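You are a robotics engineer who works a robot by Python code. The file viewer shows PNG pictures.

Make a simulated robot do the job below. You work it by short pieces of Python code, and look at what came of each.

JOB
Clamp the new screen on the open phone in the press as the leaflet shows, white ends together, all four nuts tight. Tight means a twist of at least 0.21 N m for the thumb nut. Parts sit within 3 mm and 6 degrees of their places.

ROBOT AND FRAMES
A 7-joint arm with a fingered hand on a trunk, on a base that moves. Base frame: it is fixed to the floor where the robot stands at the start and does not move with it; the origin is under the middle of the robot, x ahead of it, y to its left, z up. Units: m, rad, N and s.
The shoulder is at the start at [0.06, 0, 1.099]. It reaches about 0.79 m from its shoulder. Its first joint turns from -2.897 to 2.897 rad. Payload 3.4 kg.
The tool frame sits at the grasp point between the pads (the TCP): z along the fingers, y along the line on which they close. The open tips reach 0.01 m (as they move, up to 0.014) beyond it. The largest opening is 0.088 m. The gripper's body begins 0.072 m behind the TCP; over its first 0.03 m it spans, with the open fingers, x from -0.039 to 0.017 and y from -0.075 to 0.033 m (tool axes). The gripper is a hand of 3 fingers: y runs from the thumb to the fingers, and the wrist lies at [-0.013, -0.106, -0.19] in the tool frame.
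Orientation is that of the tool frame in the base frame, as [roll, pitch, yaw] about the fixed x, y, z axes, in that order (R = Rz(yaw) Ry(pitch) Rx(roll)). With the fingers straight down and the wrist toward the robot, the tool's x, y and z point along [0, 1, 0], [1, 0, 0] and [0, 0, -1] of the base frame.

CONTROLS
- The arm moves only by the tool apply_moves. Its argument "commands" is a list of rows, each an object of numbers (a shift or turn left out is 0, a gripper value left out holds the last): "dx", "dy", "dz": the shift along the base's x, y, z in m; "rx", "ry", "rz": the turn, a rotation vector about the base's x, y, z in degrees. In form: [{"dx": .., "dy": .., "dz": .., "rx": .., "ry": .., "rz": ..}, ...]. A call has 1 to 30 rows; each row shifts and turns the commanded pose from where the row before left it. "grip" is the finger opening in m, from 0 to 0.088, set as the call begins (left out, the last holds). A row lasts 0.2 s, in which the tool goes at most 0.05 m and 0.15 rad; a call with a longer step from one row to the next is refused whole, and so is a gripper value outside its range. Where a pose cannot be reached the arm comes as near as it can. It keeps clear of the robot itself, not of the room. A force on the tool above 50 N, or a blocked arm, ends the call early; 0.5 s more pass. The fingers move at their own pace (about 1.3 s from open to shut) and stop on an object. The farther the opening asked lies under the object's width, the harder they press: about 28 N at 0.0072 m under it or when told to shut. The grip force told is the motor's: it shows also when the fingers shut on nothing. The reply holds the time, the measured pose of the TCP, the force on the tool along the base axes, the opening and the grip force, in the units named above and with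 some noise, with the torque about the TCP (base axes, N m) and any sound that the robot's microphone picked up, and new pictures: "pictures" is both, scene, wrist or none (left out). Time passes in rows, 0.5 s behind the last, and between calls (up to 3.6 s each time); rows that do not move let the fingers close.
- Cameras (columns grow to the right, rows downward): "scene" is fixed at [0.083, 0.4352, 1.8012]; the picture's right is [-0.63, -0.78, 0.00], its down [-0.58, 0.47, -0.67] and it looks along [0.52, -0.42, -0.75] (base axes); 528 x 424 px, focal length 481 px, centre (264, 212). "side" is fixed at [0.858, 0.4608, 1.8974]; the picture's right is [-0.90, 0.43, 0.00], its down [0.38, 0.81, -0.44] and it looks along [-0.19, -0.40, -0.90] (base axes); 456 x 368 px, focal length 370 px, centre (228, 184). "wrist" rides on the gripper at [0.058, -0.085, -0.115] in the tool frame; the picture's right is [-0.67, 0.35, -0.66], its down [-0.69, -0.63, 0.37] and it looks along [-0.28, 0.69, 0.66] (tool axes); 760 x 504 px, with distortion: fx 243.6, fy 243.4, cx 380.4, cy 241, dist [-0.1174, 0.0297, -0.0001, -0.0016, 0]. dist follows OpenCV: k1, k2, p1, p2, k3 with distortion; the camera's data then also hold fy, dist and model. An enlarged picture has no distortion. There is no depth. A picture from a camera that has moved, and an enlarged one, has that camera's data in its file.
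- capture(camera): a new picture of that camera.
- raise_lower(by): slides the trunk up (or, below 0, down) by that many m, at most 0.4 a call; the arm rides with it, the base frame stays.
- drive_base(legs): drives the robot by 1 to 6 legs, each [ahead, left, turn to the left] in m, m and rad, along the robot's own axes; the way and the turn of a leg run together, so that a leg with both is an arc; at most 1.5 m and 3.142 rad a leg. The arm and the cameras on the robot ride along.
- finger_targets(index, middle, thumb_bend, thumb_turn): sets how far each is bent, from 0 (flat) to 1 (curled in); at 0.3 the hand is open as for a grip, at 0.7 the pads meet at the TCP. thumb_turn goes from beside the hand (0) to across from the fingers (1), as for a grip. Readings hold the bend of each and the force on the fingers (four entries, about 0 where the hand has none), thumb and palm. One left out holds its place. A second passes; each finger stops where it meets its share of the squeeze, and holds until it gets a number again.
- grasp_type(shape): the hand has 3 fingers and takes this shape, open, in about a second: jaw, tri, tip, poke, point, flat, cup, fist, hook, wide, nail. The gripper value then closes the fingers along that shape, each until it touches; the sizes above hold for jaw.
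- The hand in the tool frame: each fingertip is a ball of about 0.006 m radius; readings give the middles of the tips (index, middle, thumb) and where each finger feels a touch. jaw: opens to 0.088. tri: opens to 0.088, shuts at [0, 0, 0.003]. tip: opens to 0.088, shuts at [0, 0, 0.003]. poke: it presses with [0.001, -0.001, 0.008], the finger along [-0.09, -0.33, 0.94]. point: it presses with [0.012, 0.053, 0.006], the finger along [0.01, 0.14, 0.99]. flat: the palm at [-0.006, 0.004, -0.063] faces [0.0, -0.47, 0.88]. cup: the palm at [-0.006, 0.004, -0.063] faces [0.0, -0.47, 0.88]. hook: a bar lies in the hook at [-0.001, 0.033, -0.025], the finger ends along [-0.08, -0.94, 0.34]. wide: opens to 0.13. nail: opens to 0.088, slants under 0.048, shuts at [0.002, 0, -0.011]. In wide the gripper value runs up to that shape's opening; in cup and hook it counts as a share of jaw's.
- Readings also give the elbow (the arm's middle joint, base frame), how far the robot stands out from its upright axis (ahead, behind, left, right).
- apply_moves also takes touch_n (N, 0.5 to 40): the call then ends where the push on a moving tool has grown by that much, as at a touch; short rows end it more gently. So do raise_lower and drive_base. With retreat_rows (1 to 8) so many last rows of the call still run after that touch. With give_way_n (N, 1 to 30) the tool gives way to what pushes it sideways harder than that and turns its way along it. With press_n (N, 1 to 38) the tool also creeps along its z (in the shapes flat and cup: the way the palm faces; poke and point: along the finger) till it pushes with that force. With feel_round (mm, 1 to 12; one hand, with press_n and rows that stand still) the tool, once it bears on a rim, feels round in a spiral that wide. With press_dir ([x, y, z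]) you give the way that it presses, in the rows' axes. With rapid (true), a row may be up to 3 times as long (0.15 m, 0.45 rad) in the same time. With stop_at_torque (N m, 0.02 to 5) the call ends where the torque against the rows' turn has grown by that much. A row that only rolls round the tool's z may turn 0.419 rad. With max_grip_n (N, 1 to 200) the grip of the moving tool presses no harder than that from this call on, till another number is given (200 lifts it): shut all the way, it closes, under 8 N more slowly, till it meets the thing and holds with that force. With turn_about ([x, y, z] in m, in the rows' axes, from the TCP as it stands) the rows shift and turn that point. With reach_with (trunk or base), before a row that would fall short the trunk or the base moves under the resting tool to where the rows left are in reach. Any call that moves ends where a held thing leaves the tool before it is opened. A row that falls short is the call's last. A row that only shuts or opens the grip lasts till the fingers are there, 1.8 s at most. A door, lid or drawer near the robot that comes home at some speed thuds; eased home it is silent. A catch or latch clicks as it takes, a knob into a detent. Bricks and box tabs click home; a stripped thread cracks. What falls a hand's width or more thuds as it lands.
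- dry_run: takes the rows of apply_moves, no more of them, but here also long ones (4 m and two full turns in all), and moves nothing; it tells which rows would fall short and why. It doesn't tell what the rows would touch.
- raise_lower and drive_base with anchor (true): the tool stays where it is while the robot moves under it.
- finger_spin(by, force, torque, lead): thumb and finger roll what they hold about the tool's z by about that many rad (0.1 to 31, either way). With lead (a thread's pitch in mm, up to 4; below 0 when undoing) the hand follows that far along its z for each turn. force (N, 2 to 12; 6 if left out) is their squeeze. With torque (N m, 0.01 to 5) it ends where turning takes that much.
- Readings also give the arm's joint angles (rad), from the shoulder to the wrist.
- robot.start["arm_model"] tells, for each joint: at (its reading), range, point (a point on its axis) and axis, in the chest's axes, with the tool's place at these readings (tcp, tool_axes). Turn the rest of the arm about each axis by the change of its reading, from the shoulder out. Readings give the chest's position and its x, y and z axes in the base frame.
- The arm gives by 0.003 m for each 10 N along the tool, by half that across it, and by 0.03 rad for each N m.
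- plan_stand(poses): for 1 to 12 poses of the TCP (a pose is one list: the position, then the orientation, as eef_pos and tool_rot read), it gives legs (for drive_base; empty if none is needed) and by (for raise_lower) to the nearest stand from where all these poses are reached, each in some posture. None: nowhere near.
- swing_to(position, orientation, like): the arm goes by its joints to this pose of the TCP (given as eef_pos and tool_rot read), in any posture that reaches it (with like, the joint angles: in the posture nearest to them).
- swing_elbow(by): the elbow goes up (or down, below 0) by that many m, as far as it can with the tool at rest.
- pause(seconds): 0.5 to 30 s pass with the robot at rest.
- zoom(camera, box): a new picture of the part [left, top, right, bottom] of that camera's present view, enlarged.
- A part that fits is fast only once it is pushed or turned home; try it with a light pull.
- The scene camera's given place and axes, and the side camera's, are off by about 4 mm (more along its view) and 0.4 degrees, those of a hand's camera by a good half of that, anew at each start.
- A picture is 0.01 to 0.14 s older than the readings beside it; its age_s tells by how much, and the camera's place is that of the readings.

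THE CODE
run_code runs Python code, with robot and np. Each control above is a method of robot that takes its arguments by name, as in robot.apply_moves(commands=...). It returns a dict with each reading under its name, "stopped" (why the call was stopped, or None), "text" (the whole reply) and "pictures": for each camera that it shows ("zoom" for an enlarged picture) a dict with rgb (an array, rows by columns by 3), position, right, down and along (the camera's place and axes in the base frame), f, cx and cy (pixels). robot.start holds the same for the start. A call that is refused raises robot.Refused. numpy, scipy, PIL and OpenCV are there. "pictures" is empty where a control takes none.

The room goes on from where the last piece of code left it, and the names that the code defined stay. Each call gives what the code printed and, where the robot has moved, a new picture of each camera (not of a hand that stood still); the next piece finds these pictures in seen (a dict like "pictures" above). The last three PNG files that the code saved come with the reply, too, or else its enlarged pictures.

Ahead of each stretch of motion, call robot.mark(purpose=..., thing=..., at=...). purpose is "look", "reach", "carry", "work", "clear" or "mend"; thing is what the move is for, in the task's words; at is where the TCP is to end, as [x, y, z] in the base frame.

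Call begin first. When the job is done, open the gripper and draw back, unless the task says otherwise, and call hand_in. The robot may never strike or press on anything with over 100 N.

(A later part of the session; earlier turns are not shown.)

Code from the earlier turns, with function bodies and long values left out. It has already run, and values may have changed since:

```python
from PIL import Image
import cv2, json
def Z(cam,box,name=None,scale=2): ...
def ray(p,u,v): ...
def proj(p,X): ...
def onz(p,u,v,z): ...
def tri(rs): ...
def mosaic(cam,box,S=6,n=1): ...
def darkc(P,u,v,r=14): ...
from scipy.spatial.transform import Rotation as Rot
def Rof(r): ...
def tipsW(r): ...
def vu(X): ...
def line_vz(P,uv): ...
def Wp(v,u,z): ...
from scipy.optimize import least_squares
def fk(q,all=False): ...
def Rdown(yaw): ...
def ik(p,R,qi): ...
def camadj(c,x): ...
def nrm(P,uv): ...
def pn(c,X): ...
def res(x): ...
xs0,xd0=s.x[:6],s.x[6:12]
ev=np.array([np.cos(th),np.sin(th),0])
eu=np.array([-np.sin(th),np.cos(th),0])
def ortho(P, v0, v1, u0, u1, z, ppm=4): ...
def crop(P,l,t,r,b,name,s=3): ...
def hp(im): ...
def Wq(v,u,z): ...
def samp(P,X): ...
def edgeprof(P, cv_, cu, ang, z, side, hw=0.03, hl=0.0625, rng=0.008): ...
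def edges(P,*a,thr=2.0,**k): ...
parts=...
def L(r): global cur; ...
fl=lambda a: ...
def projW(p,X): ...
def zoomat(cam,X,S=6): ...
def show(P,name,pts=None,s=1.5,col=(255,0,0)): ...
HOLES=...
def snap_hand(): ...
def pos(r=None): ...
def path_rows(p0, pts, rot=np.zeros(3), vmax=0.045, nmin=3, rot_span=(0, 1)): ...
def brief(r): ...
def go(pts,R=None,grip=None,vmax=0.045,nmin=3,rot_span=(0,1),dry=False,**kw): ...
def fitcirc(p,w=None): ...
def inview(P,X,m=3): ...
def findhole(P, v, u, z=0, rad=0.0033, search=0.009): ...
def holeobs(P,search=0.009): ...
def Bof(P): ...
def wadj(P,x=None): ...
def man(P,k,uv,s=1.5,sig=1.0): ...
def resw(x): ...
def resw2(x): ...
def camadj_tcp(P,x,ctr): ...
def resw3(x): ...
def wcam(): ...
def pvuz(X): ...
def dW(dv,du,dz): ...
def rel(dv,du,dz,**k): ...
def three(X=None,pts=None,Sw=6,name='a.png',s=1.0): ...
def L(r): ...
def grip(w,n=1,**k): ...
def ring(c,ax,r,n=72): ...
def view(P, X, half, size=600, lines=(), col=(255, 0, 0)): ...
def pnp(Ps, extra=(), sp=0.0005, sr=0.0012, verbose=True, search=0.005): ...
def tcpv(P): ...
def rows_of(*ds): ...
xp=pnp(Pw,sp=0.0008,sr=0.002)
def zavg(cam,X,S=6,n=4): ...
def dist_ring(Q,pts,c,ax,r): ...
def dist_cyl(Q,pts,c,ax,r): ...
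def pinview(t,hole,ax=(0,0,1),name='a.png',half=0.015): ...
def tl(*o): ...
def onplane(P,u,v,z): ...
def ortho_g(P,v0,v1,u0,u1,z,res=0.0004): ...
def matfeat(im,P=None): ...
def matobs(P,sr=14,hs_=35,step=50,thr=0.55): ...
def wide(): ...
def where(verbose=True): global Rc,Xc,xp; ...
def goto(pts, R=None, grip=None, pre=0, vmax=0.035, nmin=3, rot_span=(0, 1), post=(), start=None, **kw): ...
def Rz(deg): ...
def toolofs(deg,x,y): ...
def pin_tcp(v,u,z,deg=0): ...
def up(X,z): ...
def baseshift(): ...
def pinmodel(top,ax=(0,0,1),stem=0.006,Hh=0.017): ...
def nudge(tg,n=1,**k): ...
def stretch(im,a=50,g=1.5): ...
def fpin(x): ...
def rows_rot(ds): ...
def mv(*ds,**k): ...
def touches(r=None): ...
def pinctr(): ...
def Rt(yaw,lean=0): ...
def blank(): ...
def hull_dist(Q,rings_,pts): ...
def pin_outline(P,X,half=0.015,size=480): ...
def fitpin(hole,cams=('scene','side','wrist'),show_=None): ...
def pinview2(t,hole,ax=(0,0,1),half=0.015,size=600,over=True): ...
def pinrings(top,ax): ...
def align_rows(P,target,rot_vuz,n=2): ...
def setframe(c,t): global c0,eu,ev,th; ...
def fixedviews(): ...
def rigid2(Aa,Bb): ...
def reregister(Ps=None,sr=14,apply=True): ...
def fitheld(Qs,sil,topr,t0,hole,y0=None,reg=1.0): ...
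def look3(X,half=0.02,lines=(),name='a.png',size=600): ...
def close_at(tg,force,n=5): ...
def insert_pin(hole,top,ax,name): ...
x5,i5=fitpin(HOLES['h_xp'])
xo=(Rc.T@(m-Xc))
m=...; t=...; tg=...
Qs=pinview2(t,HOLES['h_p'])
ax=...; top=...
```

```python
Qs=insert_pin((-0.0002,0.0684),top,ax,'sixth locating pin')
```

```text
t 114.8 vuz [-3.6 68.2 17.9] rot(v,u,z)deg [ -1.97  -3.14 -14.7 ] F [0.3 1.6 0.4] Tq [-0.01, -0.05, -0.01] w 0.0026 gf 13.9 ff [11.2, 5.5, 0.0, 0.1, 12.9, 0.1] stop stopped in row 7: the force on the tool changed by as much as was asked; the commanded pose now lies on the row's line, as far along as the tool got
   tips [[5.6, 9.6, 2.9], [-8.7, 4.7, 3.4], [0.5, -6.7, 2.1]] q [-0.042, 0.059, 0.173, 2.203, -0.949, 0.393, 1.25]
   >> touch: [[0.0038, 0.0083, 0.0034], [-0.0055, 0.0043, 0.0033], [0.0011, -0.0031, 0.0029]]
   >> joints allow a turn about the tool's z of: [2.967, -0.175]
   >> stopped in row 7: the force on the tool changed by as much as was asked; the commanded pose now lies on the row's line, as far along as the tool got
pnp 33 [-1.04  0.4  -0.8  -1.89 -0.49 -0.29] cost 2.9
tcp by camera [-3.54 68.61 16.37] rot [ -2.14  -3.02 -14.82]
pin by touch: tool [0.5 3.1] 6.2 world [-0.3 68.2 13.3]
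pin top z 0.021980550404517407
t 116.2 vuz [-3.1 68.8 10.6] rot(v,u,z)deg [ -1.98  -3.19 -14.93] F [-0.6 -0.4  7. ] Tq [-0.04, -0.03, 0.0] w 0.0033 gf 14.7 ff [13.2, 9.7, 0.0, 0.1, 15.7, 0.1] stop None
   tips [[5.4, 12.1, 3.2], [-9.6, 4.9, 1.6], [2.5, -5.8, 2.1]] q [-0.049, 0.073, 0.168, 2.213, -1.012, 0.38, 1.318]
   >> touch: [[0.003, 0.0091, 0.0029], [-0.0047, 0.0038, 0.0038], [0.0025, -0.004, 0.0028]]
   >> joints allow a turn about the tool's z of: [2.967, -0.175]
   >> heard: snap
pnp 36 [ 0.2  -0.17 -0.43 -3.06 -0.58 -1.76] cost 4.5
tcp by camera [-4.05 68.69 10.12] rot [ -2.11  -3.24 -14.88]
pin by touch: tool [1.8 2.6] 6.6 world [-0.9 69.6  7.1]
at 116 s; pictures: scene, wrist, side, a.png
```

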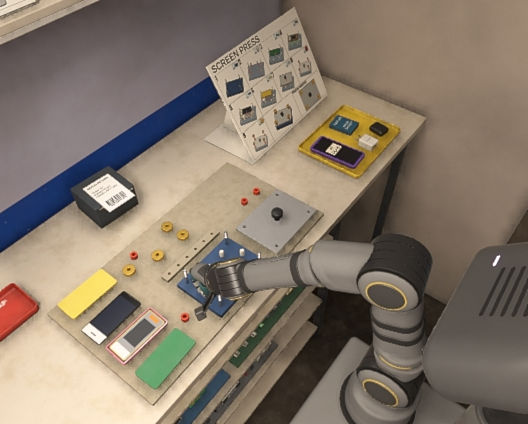

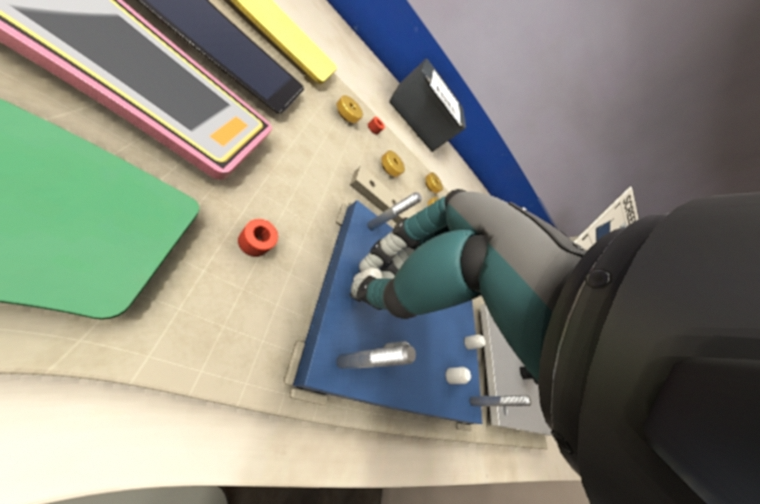

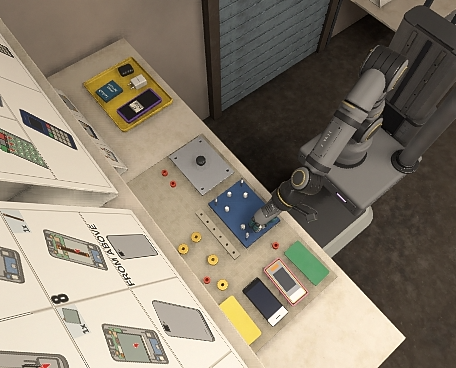

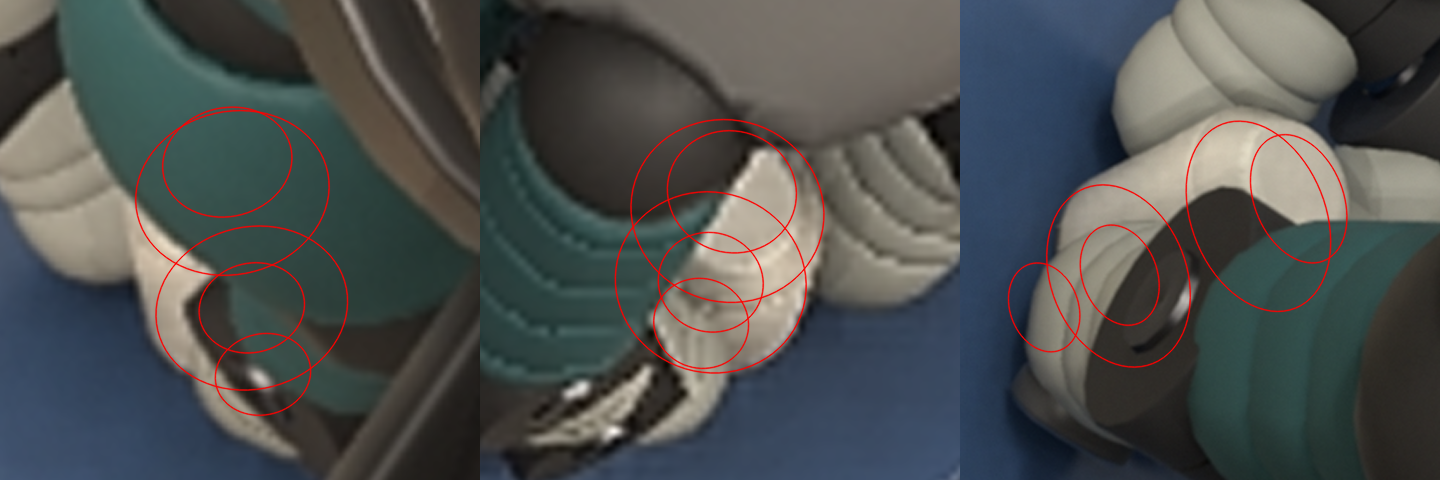

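```python
r=mv((-0.0003,-0.0002,-0.001),(-0.0002,0,-0.001),(0,0,0),(0.0003,0,0.003),(0.0002,0,0.003),(0,0,0),(0,0,0))
robot.mark(purpose='clear',thing='sixth locating pin',at=fl(up(Xc,0.06)))
grip(0.026)
where()
S0=Xc.copy();mid=up(Xc,0.055)+dW(-0.005,0.035,0)
goto([up(Xc,0.036),up(Xc,0.05)+dW(0,0.008,0),mid],vmax=0.03)
gv,gu,ga,gz=parts['green']
def part_tcp(n,z,x=-0.0015,y=0.0):
    v,u,a,_=parts[n];o=toolofs(np.degrees(a),x,y);return Wq(v-o[0],u-o[1],z)
tg=part_tcp('green',0.025)
robot.mark(purpose='reach',thing='green pad',at=fl(up(tg,-0.001)))
goto([up(tg,0.06),tg],Rt(np.degrees(ga)),grip=0.070,start=mid,vmax=0.04,rot_span=(0,0.85))
reregister(sr=8);where();print(pvuz(tg)*1000)
II=[]
for k in HOLES:
    print(k,end=' ');x,ii=fitpin(HOLES[k],('scene','side'));II.append(np.vstack([cv2.resize(i,(216,240)) for i in (ii+ii)[:2]]))
Image.fromarray(np.hstack(II)).save('a.png')
```

```text
t 117.9 vuz [-3.5 69.  11.6] rot(v,u,z)deg [ -1.95  -3.03 -14.65] F [ 0.4  0.5 -0.1] Tq [-0.01, 0.01, -0.02] w 0.0024 gf 10.7 ff [9.1, 5.9, 0.0, 0.0, 9.9, 0.1] stop None
   tips [[5.2, 11.5, 3.2], [-9.4, 5.8, 2.8], [1.2, -6.2, 4.1]] q [-0.045, 0.07, 0.169, 2.211, -0.991, 0.382, 1.295]
   >> mean force: [0.33, 0.71, 0.44]
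   >> touch: [[0.0037, 0.0086, 0.0029], [-0.0045, 0.0041, 0.003], [0.0011, -0.0034, 0.0039]]
   >> joints allow a turn about the tool's z of: [2.967, -0.175]
t 119.7 vuz [-4.1 68.9 12.1] rot(v,u,z)deg [ -1.94  -2.91 -14.65] F [-0.5  0.6  2.7] Tq [0.03, 0.09, 0.03] w 0.0253 gf 0.1 ff [0.1, 0.0, 0.0, 0.1, 2.1, 0.0] stop None
   tips [[5.4, 18.3, 2.8], [-8.2, 19.5, 4.4], [-1.0, -20.6, 2.8]] q [-0.045, 0.07, 0.169, 2.211, -0.986, 0.382, 1.288]
   >> mean force: [-0.28, 0.02, 0.81]
   >> touch: [-, -, [0.0025, -0.0234, 0.0097]]
   >> joints allow a turn about the tool's z of: [2.967, -0.175]
pnp 35 [-0.36 -0.31 -1.97 -2.71 -1.19 -1.8 ] cost 4.9
tcp by camera [-4.27 68.56 11.29] rot [ -2.09  -2.99 -14.82]
t 121.1 vuz [ -7.4 103.6  54.8] rot(v,u,z)deg [ -2.03  -3.13 -14.76] F [-0.9  0.1  0.1] Tq [0.0, 0.01, -0.01] w 0.0242 gf 0.1 ff [0.0, 0.1, 0.0, 0.1, 0.0, 0.1] stop None
   tips [[5.4, 18.3, 2.8], [-8.2, 19.5, 4.4], [-1.0, -20.6, 2.8]] q [-0.089, -0.002, 0.236, 2.131, -0.784, 0.543, 1.147]
   >> joints allow a turn about the tool's z of: [2.443, -0.175]
t 123.4 vuz [-35.1 228.   24.4] rot(v,u,z)deg [0.34 0.15 1.69] F [ 0.  -0.6 -0.2] Tq [-0.01, 0.0, -0.02] w 0.0729 gf 0.2 ff [0.0, 0.0, 0.0, 0.0, 0.0, 0.1] stop None
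   tips [[5.1, 41.4, 4.3], [-9.4, 40.8, 3.8], [-0.4, -41.8, 2.7]] q [-0.248, 0.12, 0.353, 2.082, -0.792, 0.503, 1.166]
   >> joints allow a turn about the tool's z of: [2.443, -0.175]
mat shift [ 0.04 -0.  ] deg 0.039 n 209 209 err 0.34
pnp 5 [-0.95 -0.41  0.14 -0.34 -0.06 -0.75] cost 0.7
tcp by camera [-35.08 228.83  24.43] rot [0.27 0.28 1.63]
[-36.3874 228.9756  25.    ]
h_m pin foot [  0.19 -68.55   0.2 ] lean deg [0.2 0.7] shoulder [  0.23 -68.38] n [109, 107] rms 2.8
h_nm pin foot [-35.8  -36.12   0.19] lean deg [0.6 1.7] shoulder [-35.67 -35.72] n [105, 110] rms 3.2
h_xm pin foot [ 36.2  -36.24   0.38] lean deg [2.  1.2] shoulder [ 36.67 -35.95] n [108, 114] rms 3.3
h_xp pin foot [36.12 35.92  0.16] lean deg [1.  2.1] shoulder [36.37 36.42] n [97, 110] rms 3.2
h_np pin foot [-35.98  35.85   0.54] lean deg [-0.4  0.6] shoulder [-36.09  36.  ] n [102, 109] rms 3.6
h_p pin foot [ 0.11 68.38  0.22] lean deg [0.6 2. ] shoulder [ 0.25 68.84] n [93, 108] rms 3.8
at 123 s; pictures: scene, wrist, side, a.png
```

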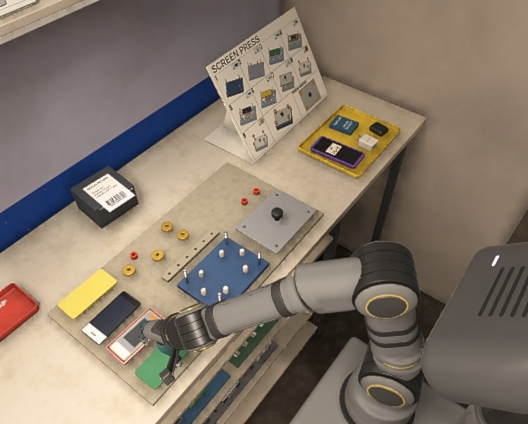

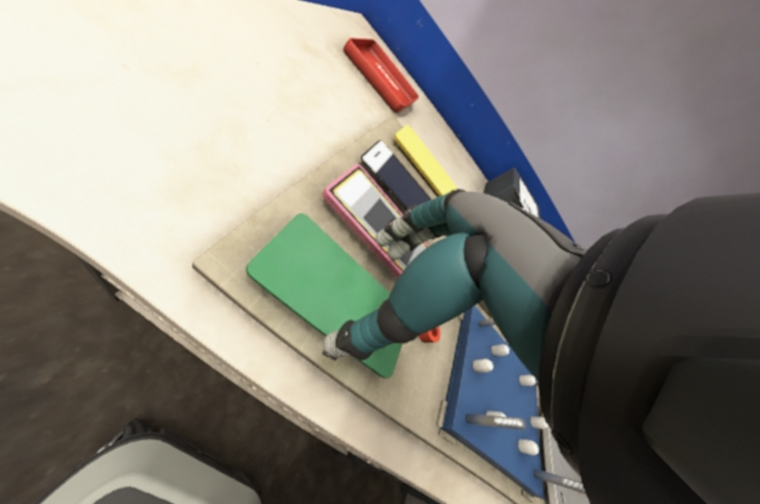

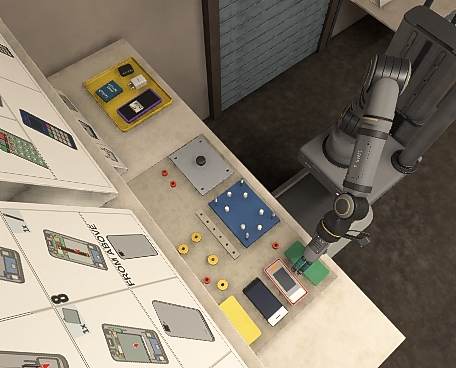

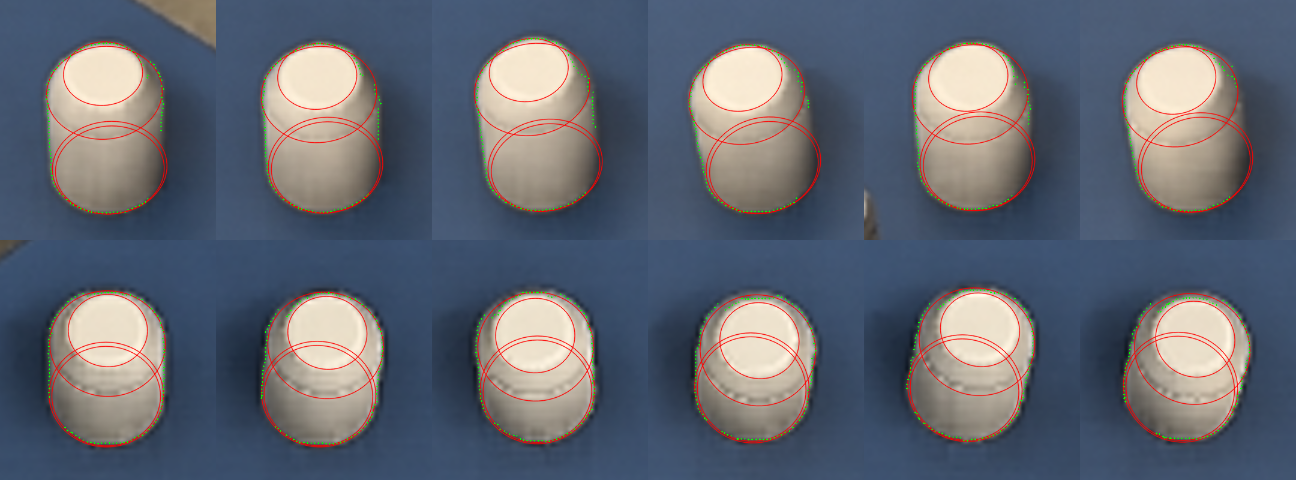

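```python
def rrect(hw,hl,rc,n=6):
    pts=[]
    for sx,sy,a0 in((1,1,0),(-1,1,90),(-1,-1,180),(1,-1,270)):
        for a in np.radians(np.linspace(a0,a0+90,n)): pts.append((sx*(hw-rc)+rc*np.cos(a),sy*(hl-rc)+rc*np.sin(a)))
    return np.array(pts)
FEAT={'green':(lambda c:(c[...,1]-np.maximum(c[...,0],c[...,2]))/(c.sum(-1)+30),0.05),
      'yellow':(lambda c:(np.minimum(c[...,0],c[...,1])-c[...,2])/(c.sum(-1)+30),0.13),
      'phone':(lambda c:(c[...,0]-c[...,1]+0.5*np.minimum(c[...,2]-c[...,1],0)*2)/(c.sum(-1)+30),0.05),
      'screen':(lambda c:-np.log(c.max(-1)+15),-np.log(85))}
DIM={'green':(0.0295,0.062,0.006,0.003),'yellow':(0.0295,0.062,0.006,0.0045),'phone':(0.0295,0.062,0.005,0.007),'screen':(0.0295,0.062,0.005,0.0025)}
def poseM(x):
    # x: v,u,z(top),yaw,rot about v,rot about u
    B=np.c_[ev,eu,[0,0,1.]]
    return Wq(*x[:3]),B@Rot.from_rotvec([x[4],x[5],0]).as_matrix()@Rot.from_rotvec([0,0,x[3]]).as_matrix()
def part_pts(n,x):
    hw,hl,rc,t=DIM[n];o,R=poseM(x);p=rrect(hw,hl,rc)
    return [o+np.c_[p,np.full(len(p),-z)]@R.T for z in(0,t)]
def part_edges(n,x,P,rng=0.003):
    hw,hl,rc,t=DIM[n];o,R=poseM(x);ff,thr=FEAT[n];out=[]
    for nn,tt,h,Ln in(((1,0),(0,1),hw,hl),((-1,0),(0,1),hw,hl),((0,1),(1,0),hl,hw),((0,-1),(1,0),hl,hw)):
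        N=R@np.r_[nn,0];Tt=R@np.r_[tt,0];zz=-t if (P['position']-(o+N*h))@N>0 else 0
        for s in np.arange(-Ln+0.009,Ln-0.008,0.004):
            loc=np.r_[np.array(nn)*h+np.array(tt)*s,zz];X=o+R@loc
            g=np.arange(-rng,rng,0.0001);pts=X+g[:,None,None]*N+np.linspace(-0.0012,0.0012,5)[None,:,None]*Tt
            if not inview(P,pts[[0,-1],2],4): continue
            q=proj(P,pts).astype(np.float32);c=cv2.remap(P['rgb'],q[...,0],q[...,1],cv2.INTER_LINEAR).astype(float).mean(1);f=ff(c)
            if f[:6].min()<thr or f[-8:].max()>thr: continue
            i=np.where(f>thr)[0].max();a=f[max(0,i-12):i+1].max();b=f[i+1:i+13].min();lv=(a+b)/2
            j=np.where(f>lv)[0];j=j[j<i+10].max()
            if j>=len(g)-1: continue
            e=g[j]+0.0001*(f[j]-lv)/(f[j]-f[j+1]+1e-9)
            out.append((P,loc,np.r_[tt,0],ray(P,*proj(P,X+N*e))))
    return out
def fitpart(n,x0,Ps,free=(0,1,2,3,4,5),name='a.png',rngs=(0.004,0.0025),sig=(0.003,0.003,0.002,0.05,0.03,0.03),draw=True):
    x=np.array(x0,float);x0=x.copy();free=list(free);sig=np.array(sig)
    for rng in rngs:
        E=sum([part_edges(n,x,P,rng) for P in Ps],[])
        def f(y):
            xx=x.copy();xx[free]=y*sig[free]+x0[free];o,R=poseM(xx);r=[]
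            for P,loc,tt,(ro,rd) in E:
                m=np.cross(rd,R@tt);m/=np.linalg.norm(m);r.append((o+R@loc-ro)@m/0.0002)
            return np.r_[r,y]
        s=least_squares(f,(x-x0)[free]/sig[free],loss='soft_l1');x[free]=s.x*sig[free]+x0[free]
    print(n,'v,u,ztop',np.round(x[:3]*1000,2),'yaw,rv,ru',np.round(np.degrees(x[3:]),2),'n',[sum(e[0] is P for e in E) for P in Ps],'mad mm',round(np.median(np.abs(s.fun))*0.2,3))
    if draw: drawpart(n,x,Ps,name)
    return x
def drawpart(n,x,Ps,name='a.png',half=0.078,size=600):
    ls=[np.vstack([p,p[:1]]) for p in part_pts(n,x)]
    Image.fromarray(np.hstack([view(P,Wq(*x[:3]),half,size,ls)[0] for P in Ps[:3]])).save(name)
def partviews(X):
    return [camadj(zoomat('scene',X,5),xs0),camadj(zoomat('side',X,6),xd0),camadj(wadj(zoomat('wrist',X,1.8)),xp)]
x0=[gv,gu,gz,ga,0,0]
xg=fitpart('green',x0,partviews(Wq(gv,gu,gz)))
```

```text
green v,u,ztop [-36.52 227.63  -2.94] yaw,rv,ru [ 1.99 -0.08 -0.06] n [35, 57, 58] mad mm 0.05
at 123 s; pictures: a.png
```

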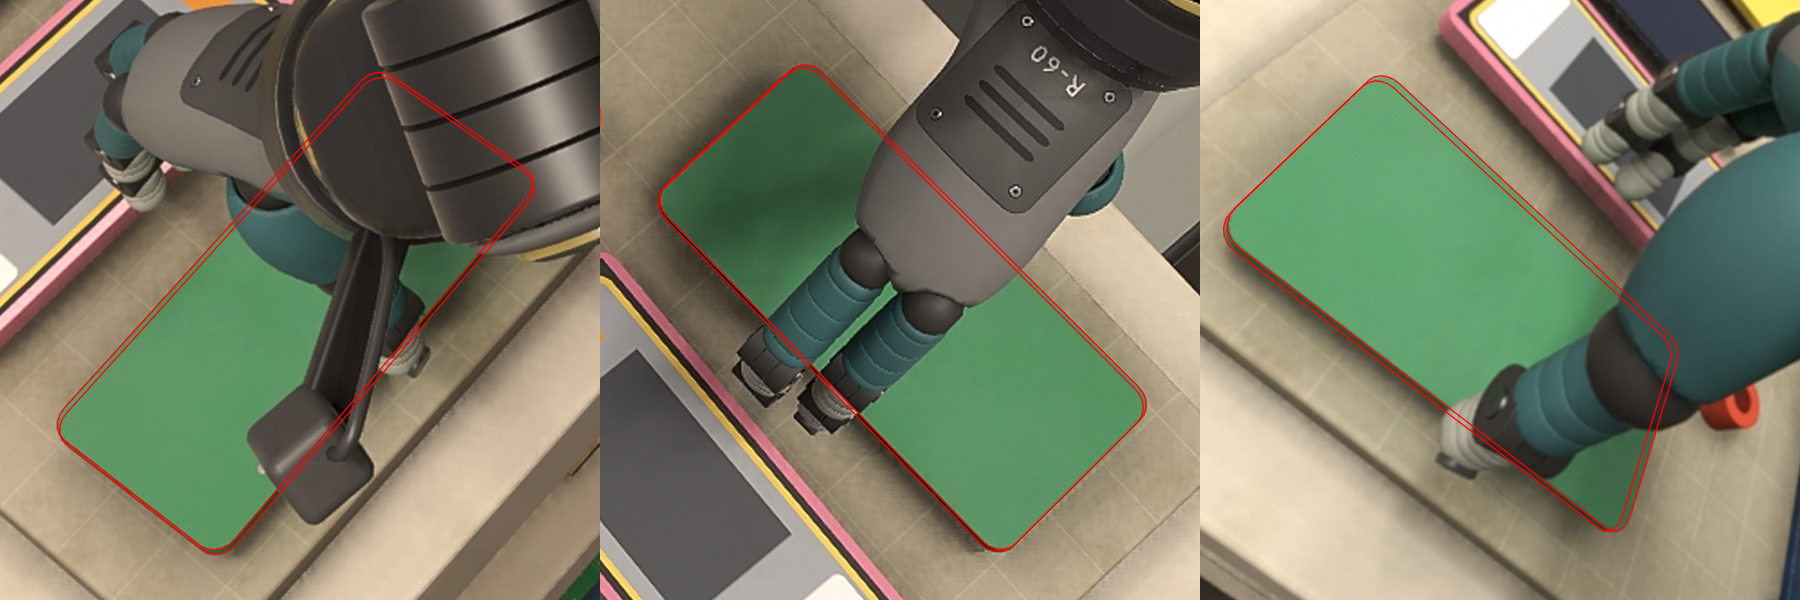

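```python
parts['green']=(xg[0],xg[1],xg[3],xg[2])
tg=part_tcp('green',-0.0005)
goto([up(tg,0.012),tg],Rt(np.degrees(xg[3]),-0.8),vmax=0.012)
where();print(pvuz(tg)*1000)
print([np.round(pvuz(Xc+Rc@np.array(p))*1000,1) for p in cur['fingertips']])
Qs=look3(Xc+dW(0.036,0,-0.004),half=0.025,size=480)
```

```text
t 124.5 vuz [-37.5 229.1  -0.6] rot(v,u,z)deg [ 0.24 -0.6   1.99] F [ 0.1 -0.   0.9] Tq [0.0, 0.02, 0.01] w 0.0729 gf 0.0 ff [0.0, 0.0, 0.0, 0.0, 0.1, 0.0] stop None
   tips [[5.1, 41.4, 4.3], [-9.4, 40.8, 3.8], [-0.4, -41.8, 2.7]] q [-0.29, 0.168, 0.318, 2.122, -0.97, 0.45, 1.344]
   >> joints allow a turn about the tool's z of: [2.443, -0.175]
pnp 5 [-0.53 -0.01  0.29 -0.43  0.19  0.25] cost 0.4
tcp by camera [-36.22 229.58  -0.16] rot [ 0.02 -0.65  2.12]
[-36.576  229.1339  -0.5   ]
[array([  5. , 236.2,  -4. ]), array([  4.9, 221.7,  -3.5]), array([-77.9, 227.6,  -3.3])]
at 124 s; pictures: scene, wrist, side, a.png
```

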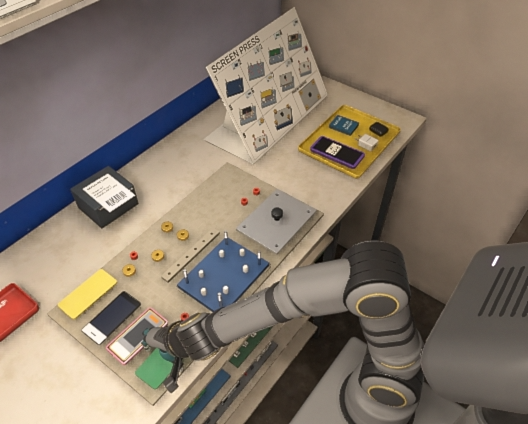

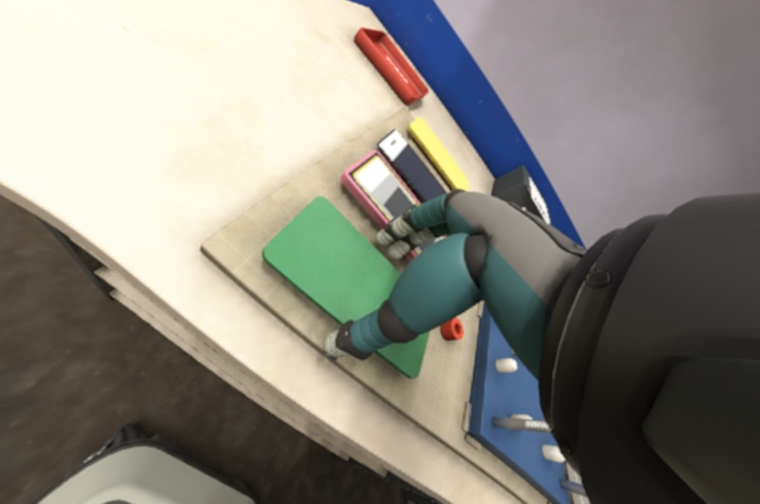

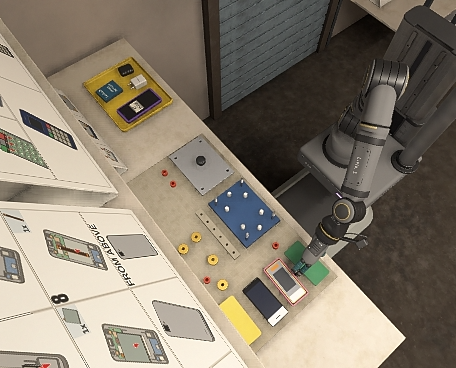

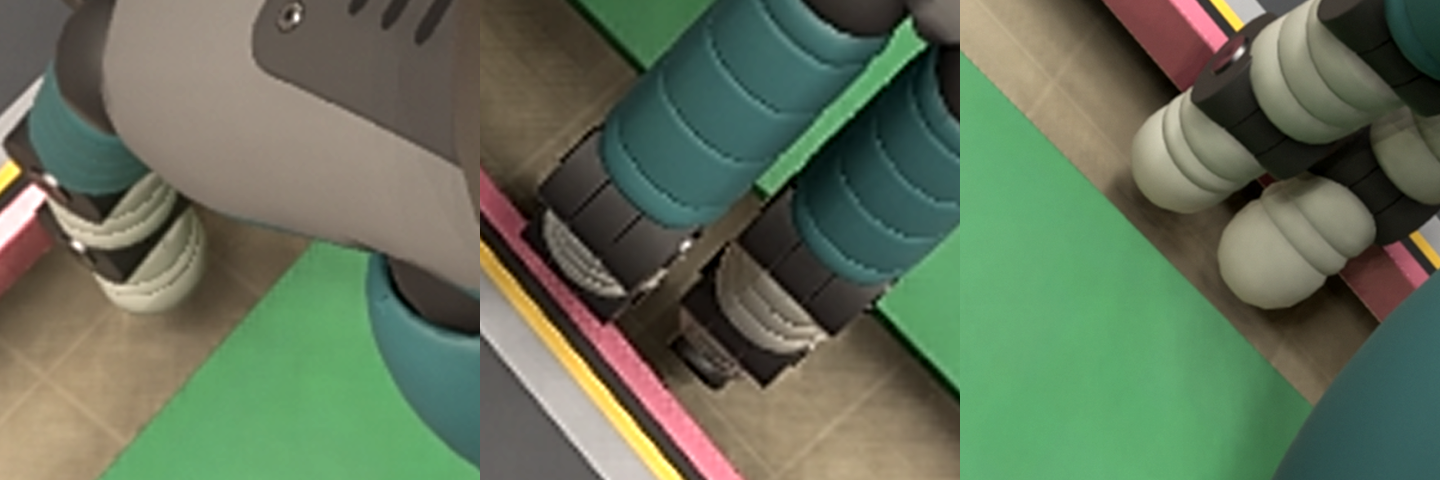

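```python
close_at(Xc+dW(0,0,-0.0004),9,n=6)
where()
print([np.round(pvuz(Xc+Rc@np.array(p))*1000,1) for p in cur['fingertips']],[np.round(pvuz(Xc+Rc@np.array(p))*1000,1) for p in touches() if p])
xg=fitpart('green',xg,partviews(Wq(*xg[:3])))
```

```text
t 126.6 vuz [-37.2 229.   -1.1] rot(v,u,z)deg [ 0.35 -0.6   1.99] F [ 0.4 -0.7  0.3] Tq [0.0, 0.0, 0.01] w 0.0561 gf 9.0 ff [4.7, 3.4, 0.1, 0.0, 7.9, 0.1] stop None
   tips [[5.0, 31.0, 4.0], [-8.7, 30.9, 3.0], [0.5, -36.2, 2.6]] q [-0.291, 0.169, 0.318, 2.122, -0.974, 0.449, 1.347]
   >> mean force: [-0.21, 0.24, 0.07]
   >> touch: [[0.0049, 0.0264, 0.0041], [-0.0093, 0.0268, 0.0028], [0.0004, -0.0319, 0.003]]
   >> joints allow a turn about the tool's z of: [2.443, -0.175]
pnp 5 [-0.34  0.07  0.02 -0.15  0.19  0.16] cost 0.2
tcp by camera [-35.76 229.53  -0.99] rot [ 0.09 -0.66  2.09]
[array([ -4.9, 235.7,  -4.6]), array([ -4.5, 222. ,  -3.6]), array([-71.9, 228.7,  -4. ])] [array([ -9.5, 235.4,  -4.8]), array([ -8.6, 221.2,  -3.5]), array([-67.6, 228.8,  -4.4])]
green v,u,ztop [-37.98 227.87  -2.77] yaw,rv,ru [ 0.93 -0.05 -0.38] n [35, 57, 57] mad mm 0.08
at 127 s; pictures: scene, wrist, side, a.png
```

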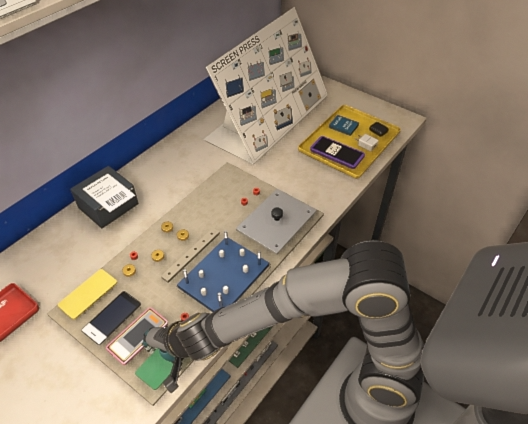

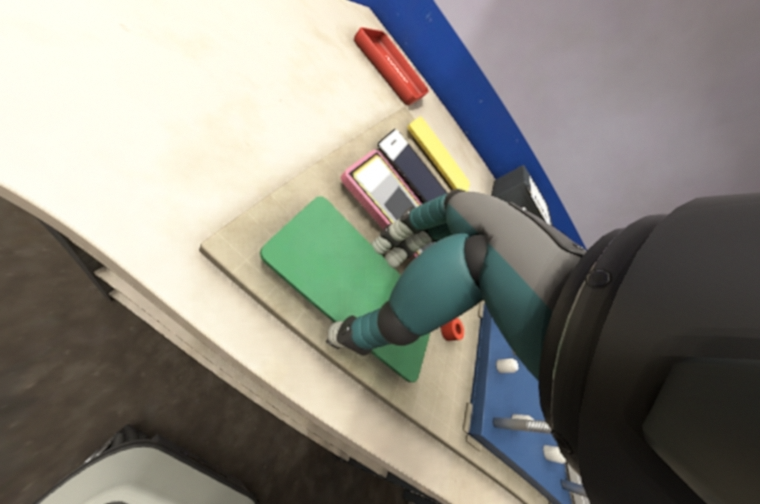

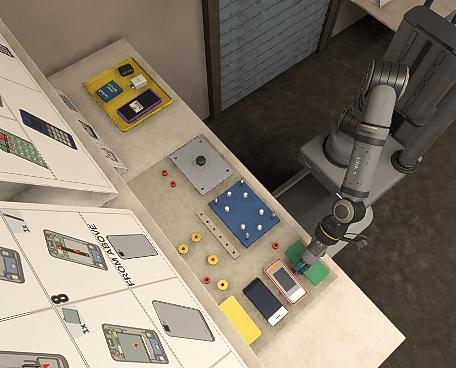

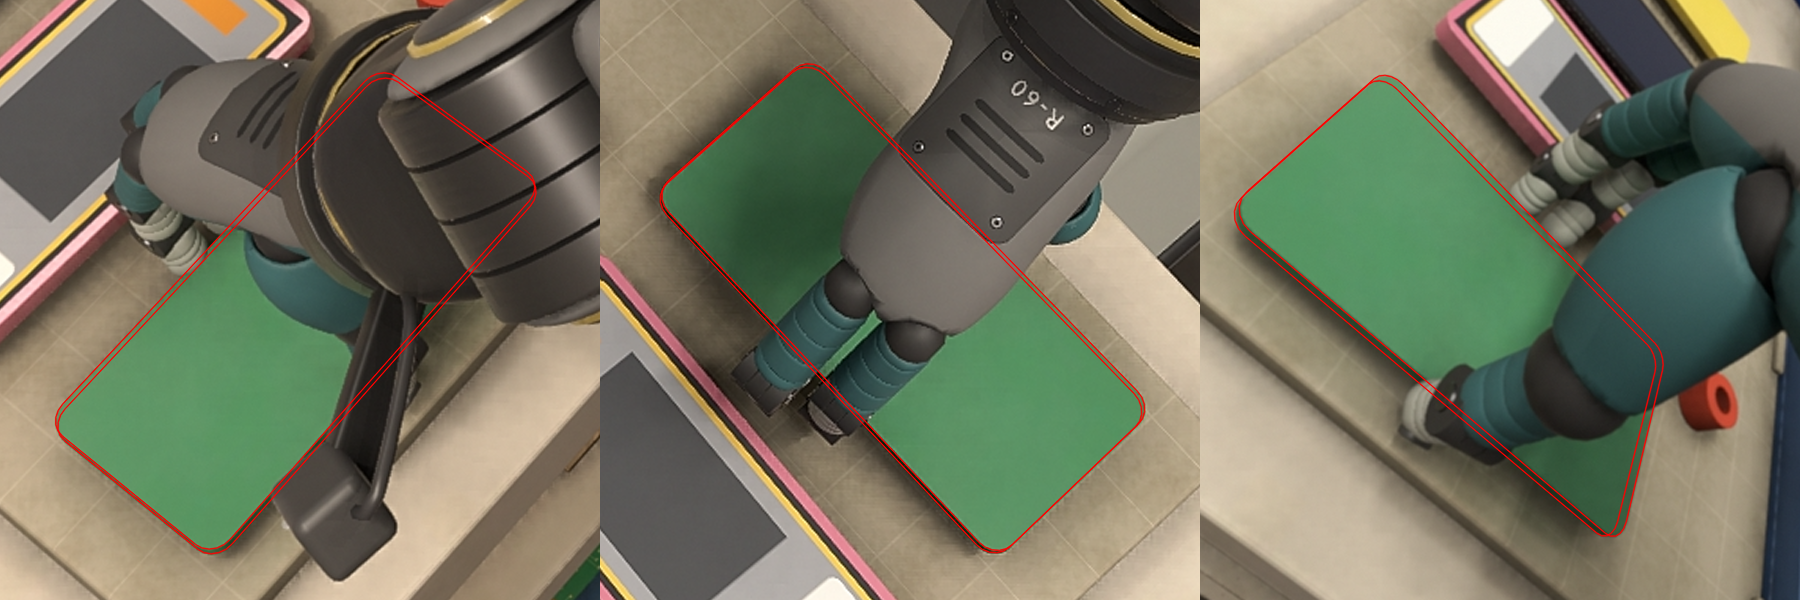

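```python
def held_target(x,xt):
    # tool pose that brings the held part from pose x to pose xt
    o,R=poseM(x);o2,R2=poseM(xt);D=R2@R.T
    return o2+D@(Xc-o),D@Rof(cur)
CEN=(0.00025,0.0001)
xt=np.array([CEN[0],CEN[1],0.024,0,0,0])
tg,Rg=held_target(xg,xt)
robot.mark(purpose='carry',thing='green pad',at=fl(up(tg,0.0115)))
goto([up(Xc,0.035),up(Xc,0.078),up(tg,0.082)+dW(0,0.03,0),up(tg,0.07),tg],Rg,vmax=0.04,rot_span=(0.15,0.8))
where()
xg=fitpart('green',xt,partviews(Wq(*xt[:3])),rngs=(0.006,0.004,0.0025))
```

```text
t 130.2 vuz [ 1.4  1.  28.2] rot(v,u,z)deg [ 0.06 -0.21  1.13] F [-0.8 -0.2  0.3] Tq [-0.04, -0.01, 0.01] w 0.0529 gf 9.1 ff [4.5, 3.6, 0.0, 0.1, 8.0, 0.0] stop None
   tips [[5.0, 31.0, 4.0], [-8.7, 30.9, 3.0], [-0.2, -35.6, 2.1]] q [0.033, 0.059, -0.091, 2.143, 0.34, 0.311, -0.449]
   >> touch: [[0.0053, 0.0272, 0.004], [-0.0095, 0.0275, 0.0028], [0.0001, -0.0321, 0.0022]]
   >> joints allow a turn about the tool's z of: [0.0, 0.0]
pnp 36 [-0.6  -1.38 -0.82 -2.37 -2.22 -3.29] cost 6.7
tcp by camera [ 1.28  1.16 26.63] rot [-0.13 -0.36  1.15]
green v,u,ztop [-0.96 -0.78 25.06] yaw,rv,ru [ 0.71 -1.94  0.3 ] n [43, 55, 56] mad mm 0.123
at 130 s; pictures: scene, wrist, side, a.png
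```

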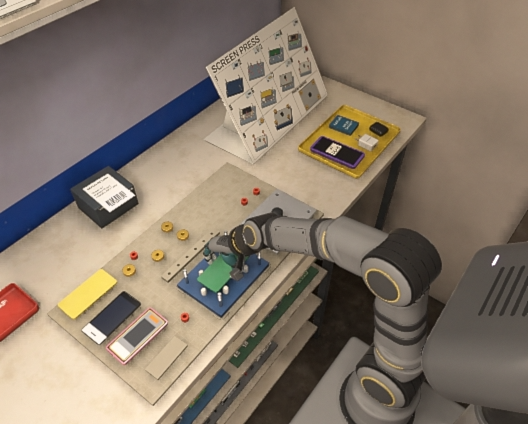

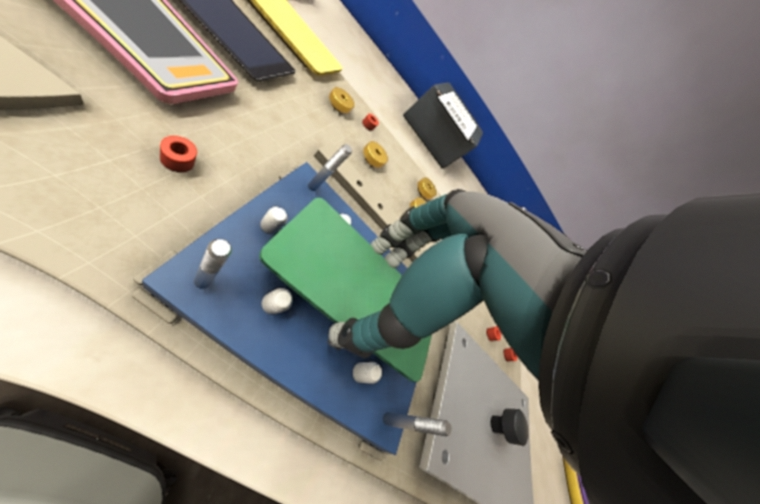

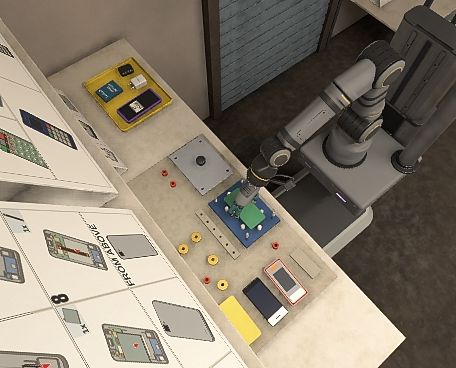

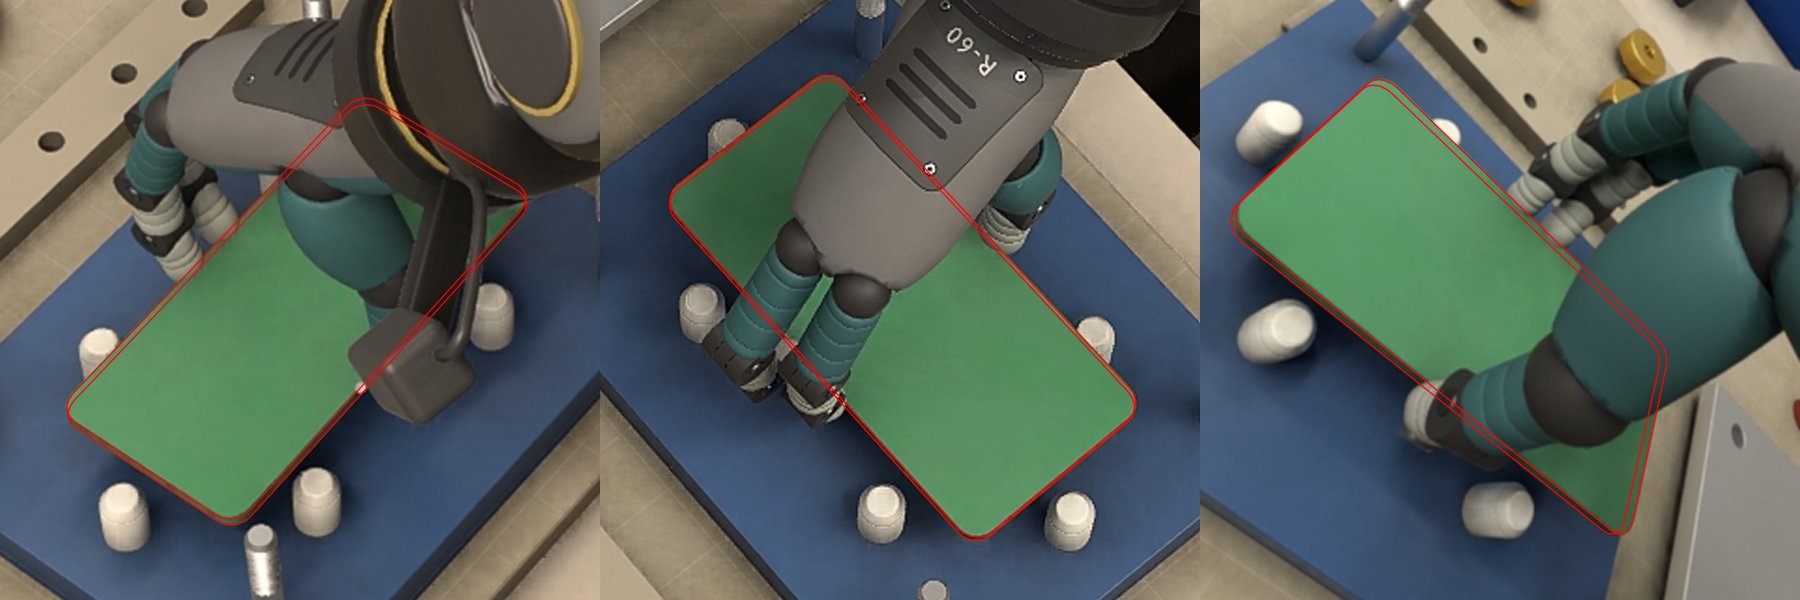

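```python
Ps=partviews(Wq(*xg[:3]))
xa=fitpart('green',xg,Ps[:2],draw=False);xb=fitpart('green',xg,Ps[2:],draw=False)
def align_part(x,xt,n=2):
    tg,Rg=held_target(x,xt);rv=np.degrees(Rot.from_matrix(Rg@Rof(cur).T).as_rotvec());d=tg-Xc
    return [((d@ev)/n,(d@eu)/n,d[2]/n,rv@ev/n,rv@eu/n,rv[2]/n)]*n
xm=(xa+xg)/2
xt=np.array([CEN[0],CEN[1],0.022,0,0,0])
r=mv(*align_part(xm,xt),(0,0,-0.002),(0,0,-0.003),(0,0,-0.003),(0,0,-0.003),(0,0,-0.0012),touch_n=3)
where()
xt[2]=pvuz(Xc)[2]-0.0016
xg=fitpart('green',xt,partviews(Wq(*xt[:3])))
```

```text
green v,u,ztop [-0.93 -0.75 25.2 ] yaw,rv,ru [ 0.74 -2.15  0.4 ] n [43, 55] mad mm 0.107
green v,u,ztop [-1.26 -0.78 25.42] yaw,rv,ru [ 0.8  -1.53  0.63] n [56] mad mm 0.096
t 132.0 vuz [ 2.9  2.8 11.8] rot(v,u,z)deg [ 2.01 -0.65  0.61] F [ 0.6 -0.5 -0.3] Tq [0.0, -0.02, 0.0] w 0.0524 gf 9.1 ff [4.9, 3.5, 0.1, 0.0, 8.1, 0.0] stop None
   tips [[3.8, 29.4, 2.9], [-10.4, 30.4, 1.7], [1.9, -36.1, 1.9]] q [0.073, 0.096, -0.063, 2.161, 0.513, 0.271, -0.602]
   >> touch: [[0.0037, 0.0266, 0.0034], [-0.009, 0.0268, 0.003], [-0.0002, -0.0321, 0.0013]]
   >> joints allow a turn about the tool's z of: [0.0, 0.0]
pnp 33 [ 0.01  0.04 -0.5  -2.32 -1.3  -1.09] cost 3.2
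tcp by camera [ 2.51  2.48 11.47] rot [ 1.8  -0.64  0.61]
green v,u,ztop [-0.    0.58 10.47] yaw,rv,ru [-0.46  0.04  0.36] n [42, 55, 53] mad mm 0.163
at 132 s; pictures: scene, wrist, side, a.png
```

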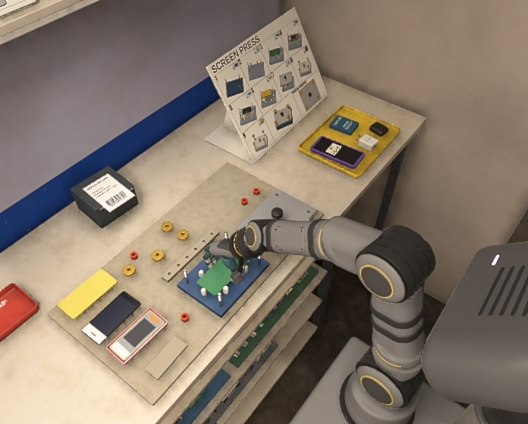

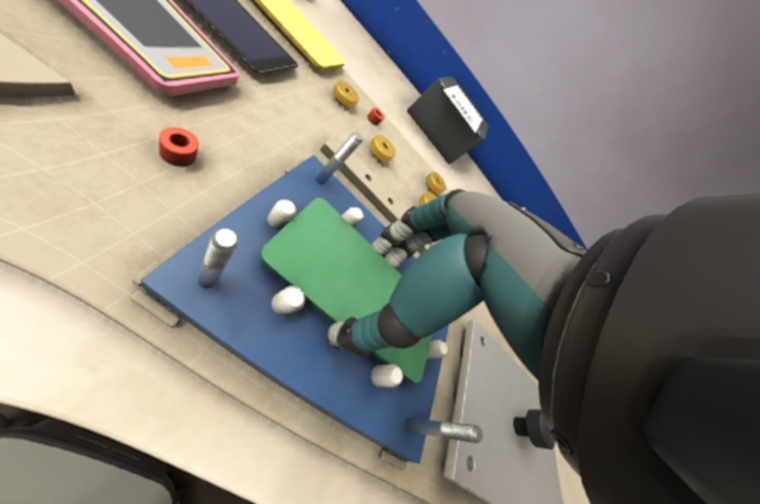

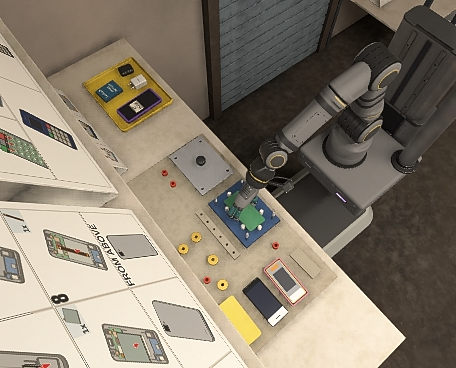

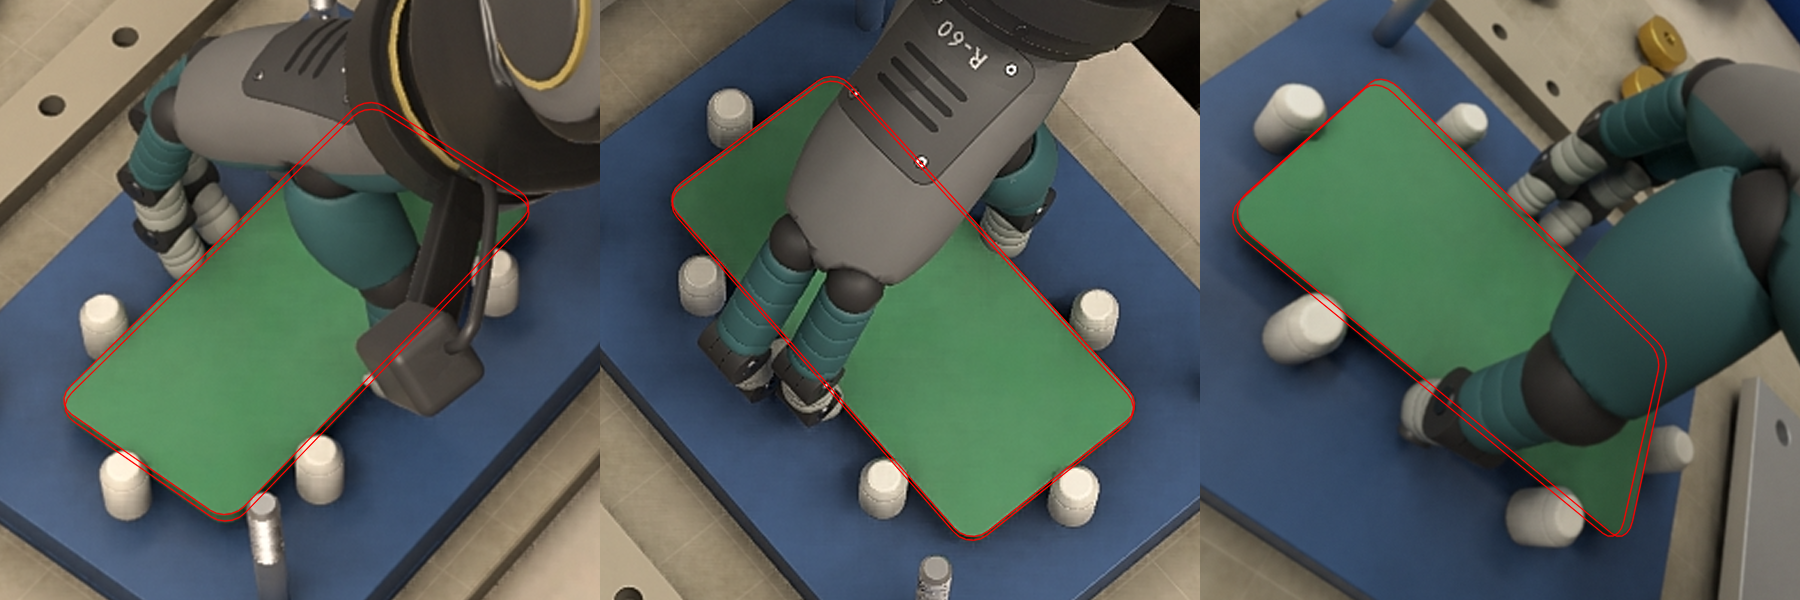

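```python
r=mv((0.0001,-0.0003,-0.0012),touch_n=3)
robot.mark(purpose='clear',thing='green pad',at=fl(up(Xc,0.06)))
grip(0.068)
where()
xt=np.array([CEN[0],CEN[1],0.003,0,0,0])
xg=fitpart('green',xt,partviews(Wq(*xt[:3])),rngs=(0.005,0.0025))
```

```text
t 132.7 vuz [3.3 2.7 8.8] rot(v,u,z)deg [ 2.01 -0.65  0.61] F [-0.8  0.6 -0.1] Tq [-0.04, -0.01, 0.04] w 0.0524 gf 9.1 ff [4.7, 3.3, 0.0, 0.0, 8.3, 0.0] stop None
   tips [[3.8, 29.4, 2.9], [-10.1, 29.9, 3.2], [1.9, -36.1, 1.9]] q [0.077, 0.099, -0.059, 2.161, 0.524, 0.267, -0.614]
   >> touch: [[0.004, 0.0266, 0.003], [-0.0091, 0.0263, 0.003], [0.001, -0.0321, 0.002]]
   >> joints allow a turn about the tool's z of: [0.0, 0.0]
t 133.9 vuz [3.2 3.1 8.6] rot(v,u,z)deg [ 2.01 -0.65  0.61] F [-0.1  0.1  0. ] Tq [-0.01, 0.01, -0.01] w 0.068 gf 0.0 ff [0.1, 0.0, 0.0, 0.1, 0.0, 0.1] stop None
   tips [[4.7, 39.7, 3.3], [-10.0, 40.3, 3.3], [0.1, -41.5, 1.9]] q [0.075, 0.099, -0.059, 2.162, 0.522, 0.265, -0.611]
   >> mean force: [-0.14, -0.05, 0.1]
   >> joints allow a turn about the tool's z of: [0.0, 0.0]
pnp 32 [-0.23  0.13 -0.48 -2.14 -2.35 -0.88] cost 3.3
tcp by camera [2.6  2.71 9.87] rot [ 1.77 -0.67  0.61]
green v,u,ztop [0.18 0.46 4.61] yaw,rv,ru [-0.66 -0.05  0.38] n [37, 53, 50] mad mm 0.074
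at 134 s; pictures: scene, wrist, side, a.png
```

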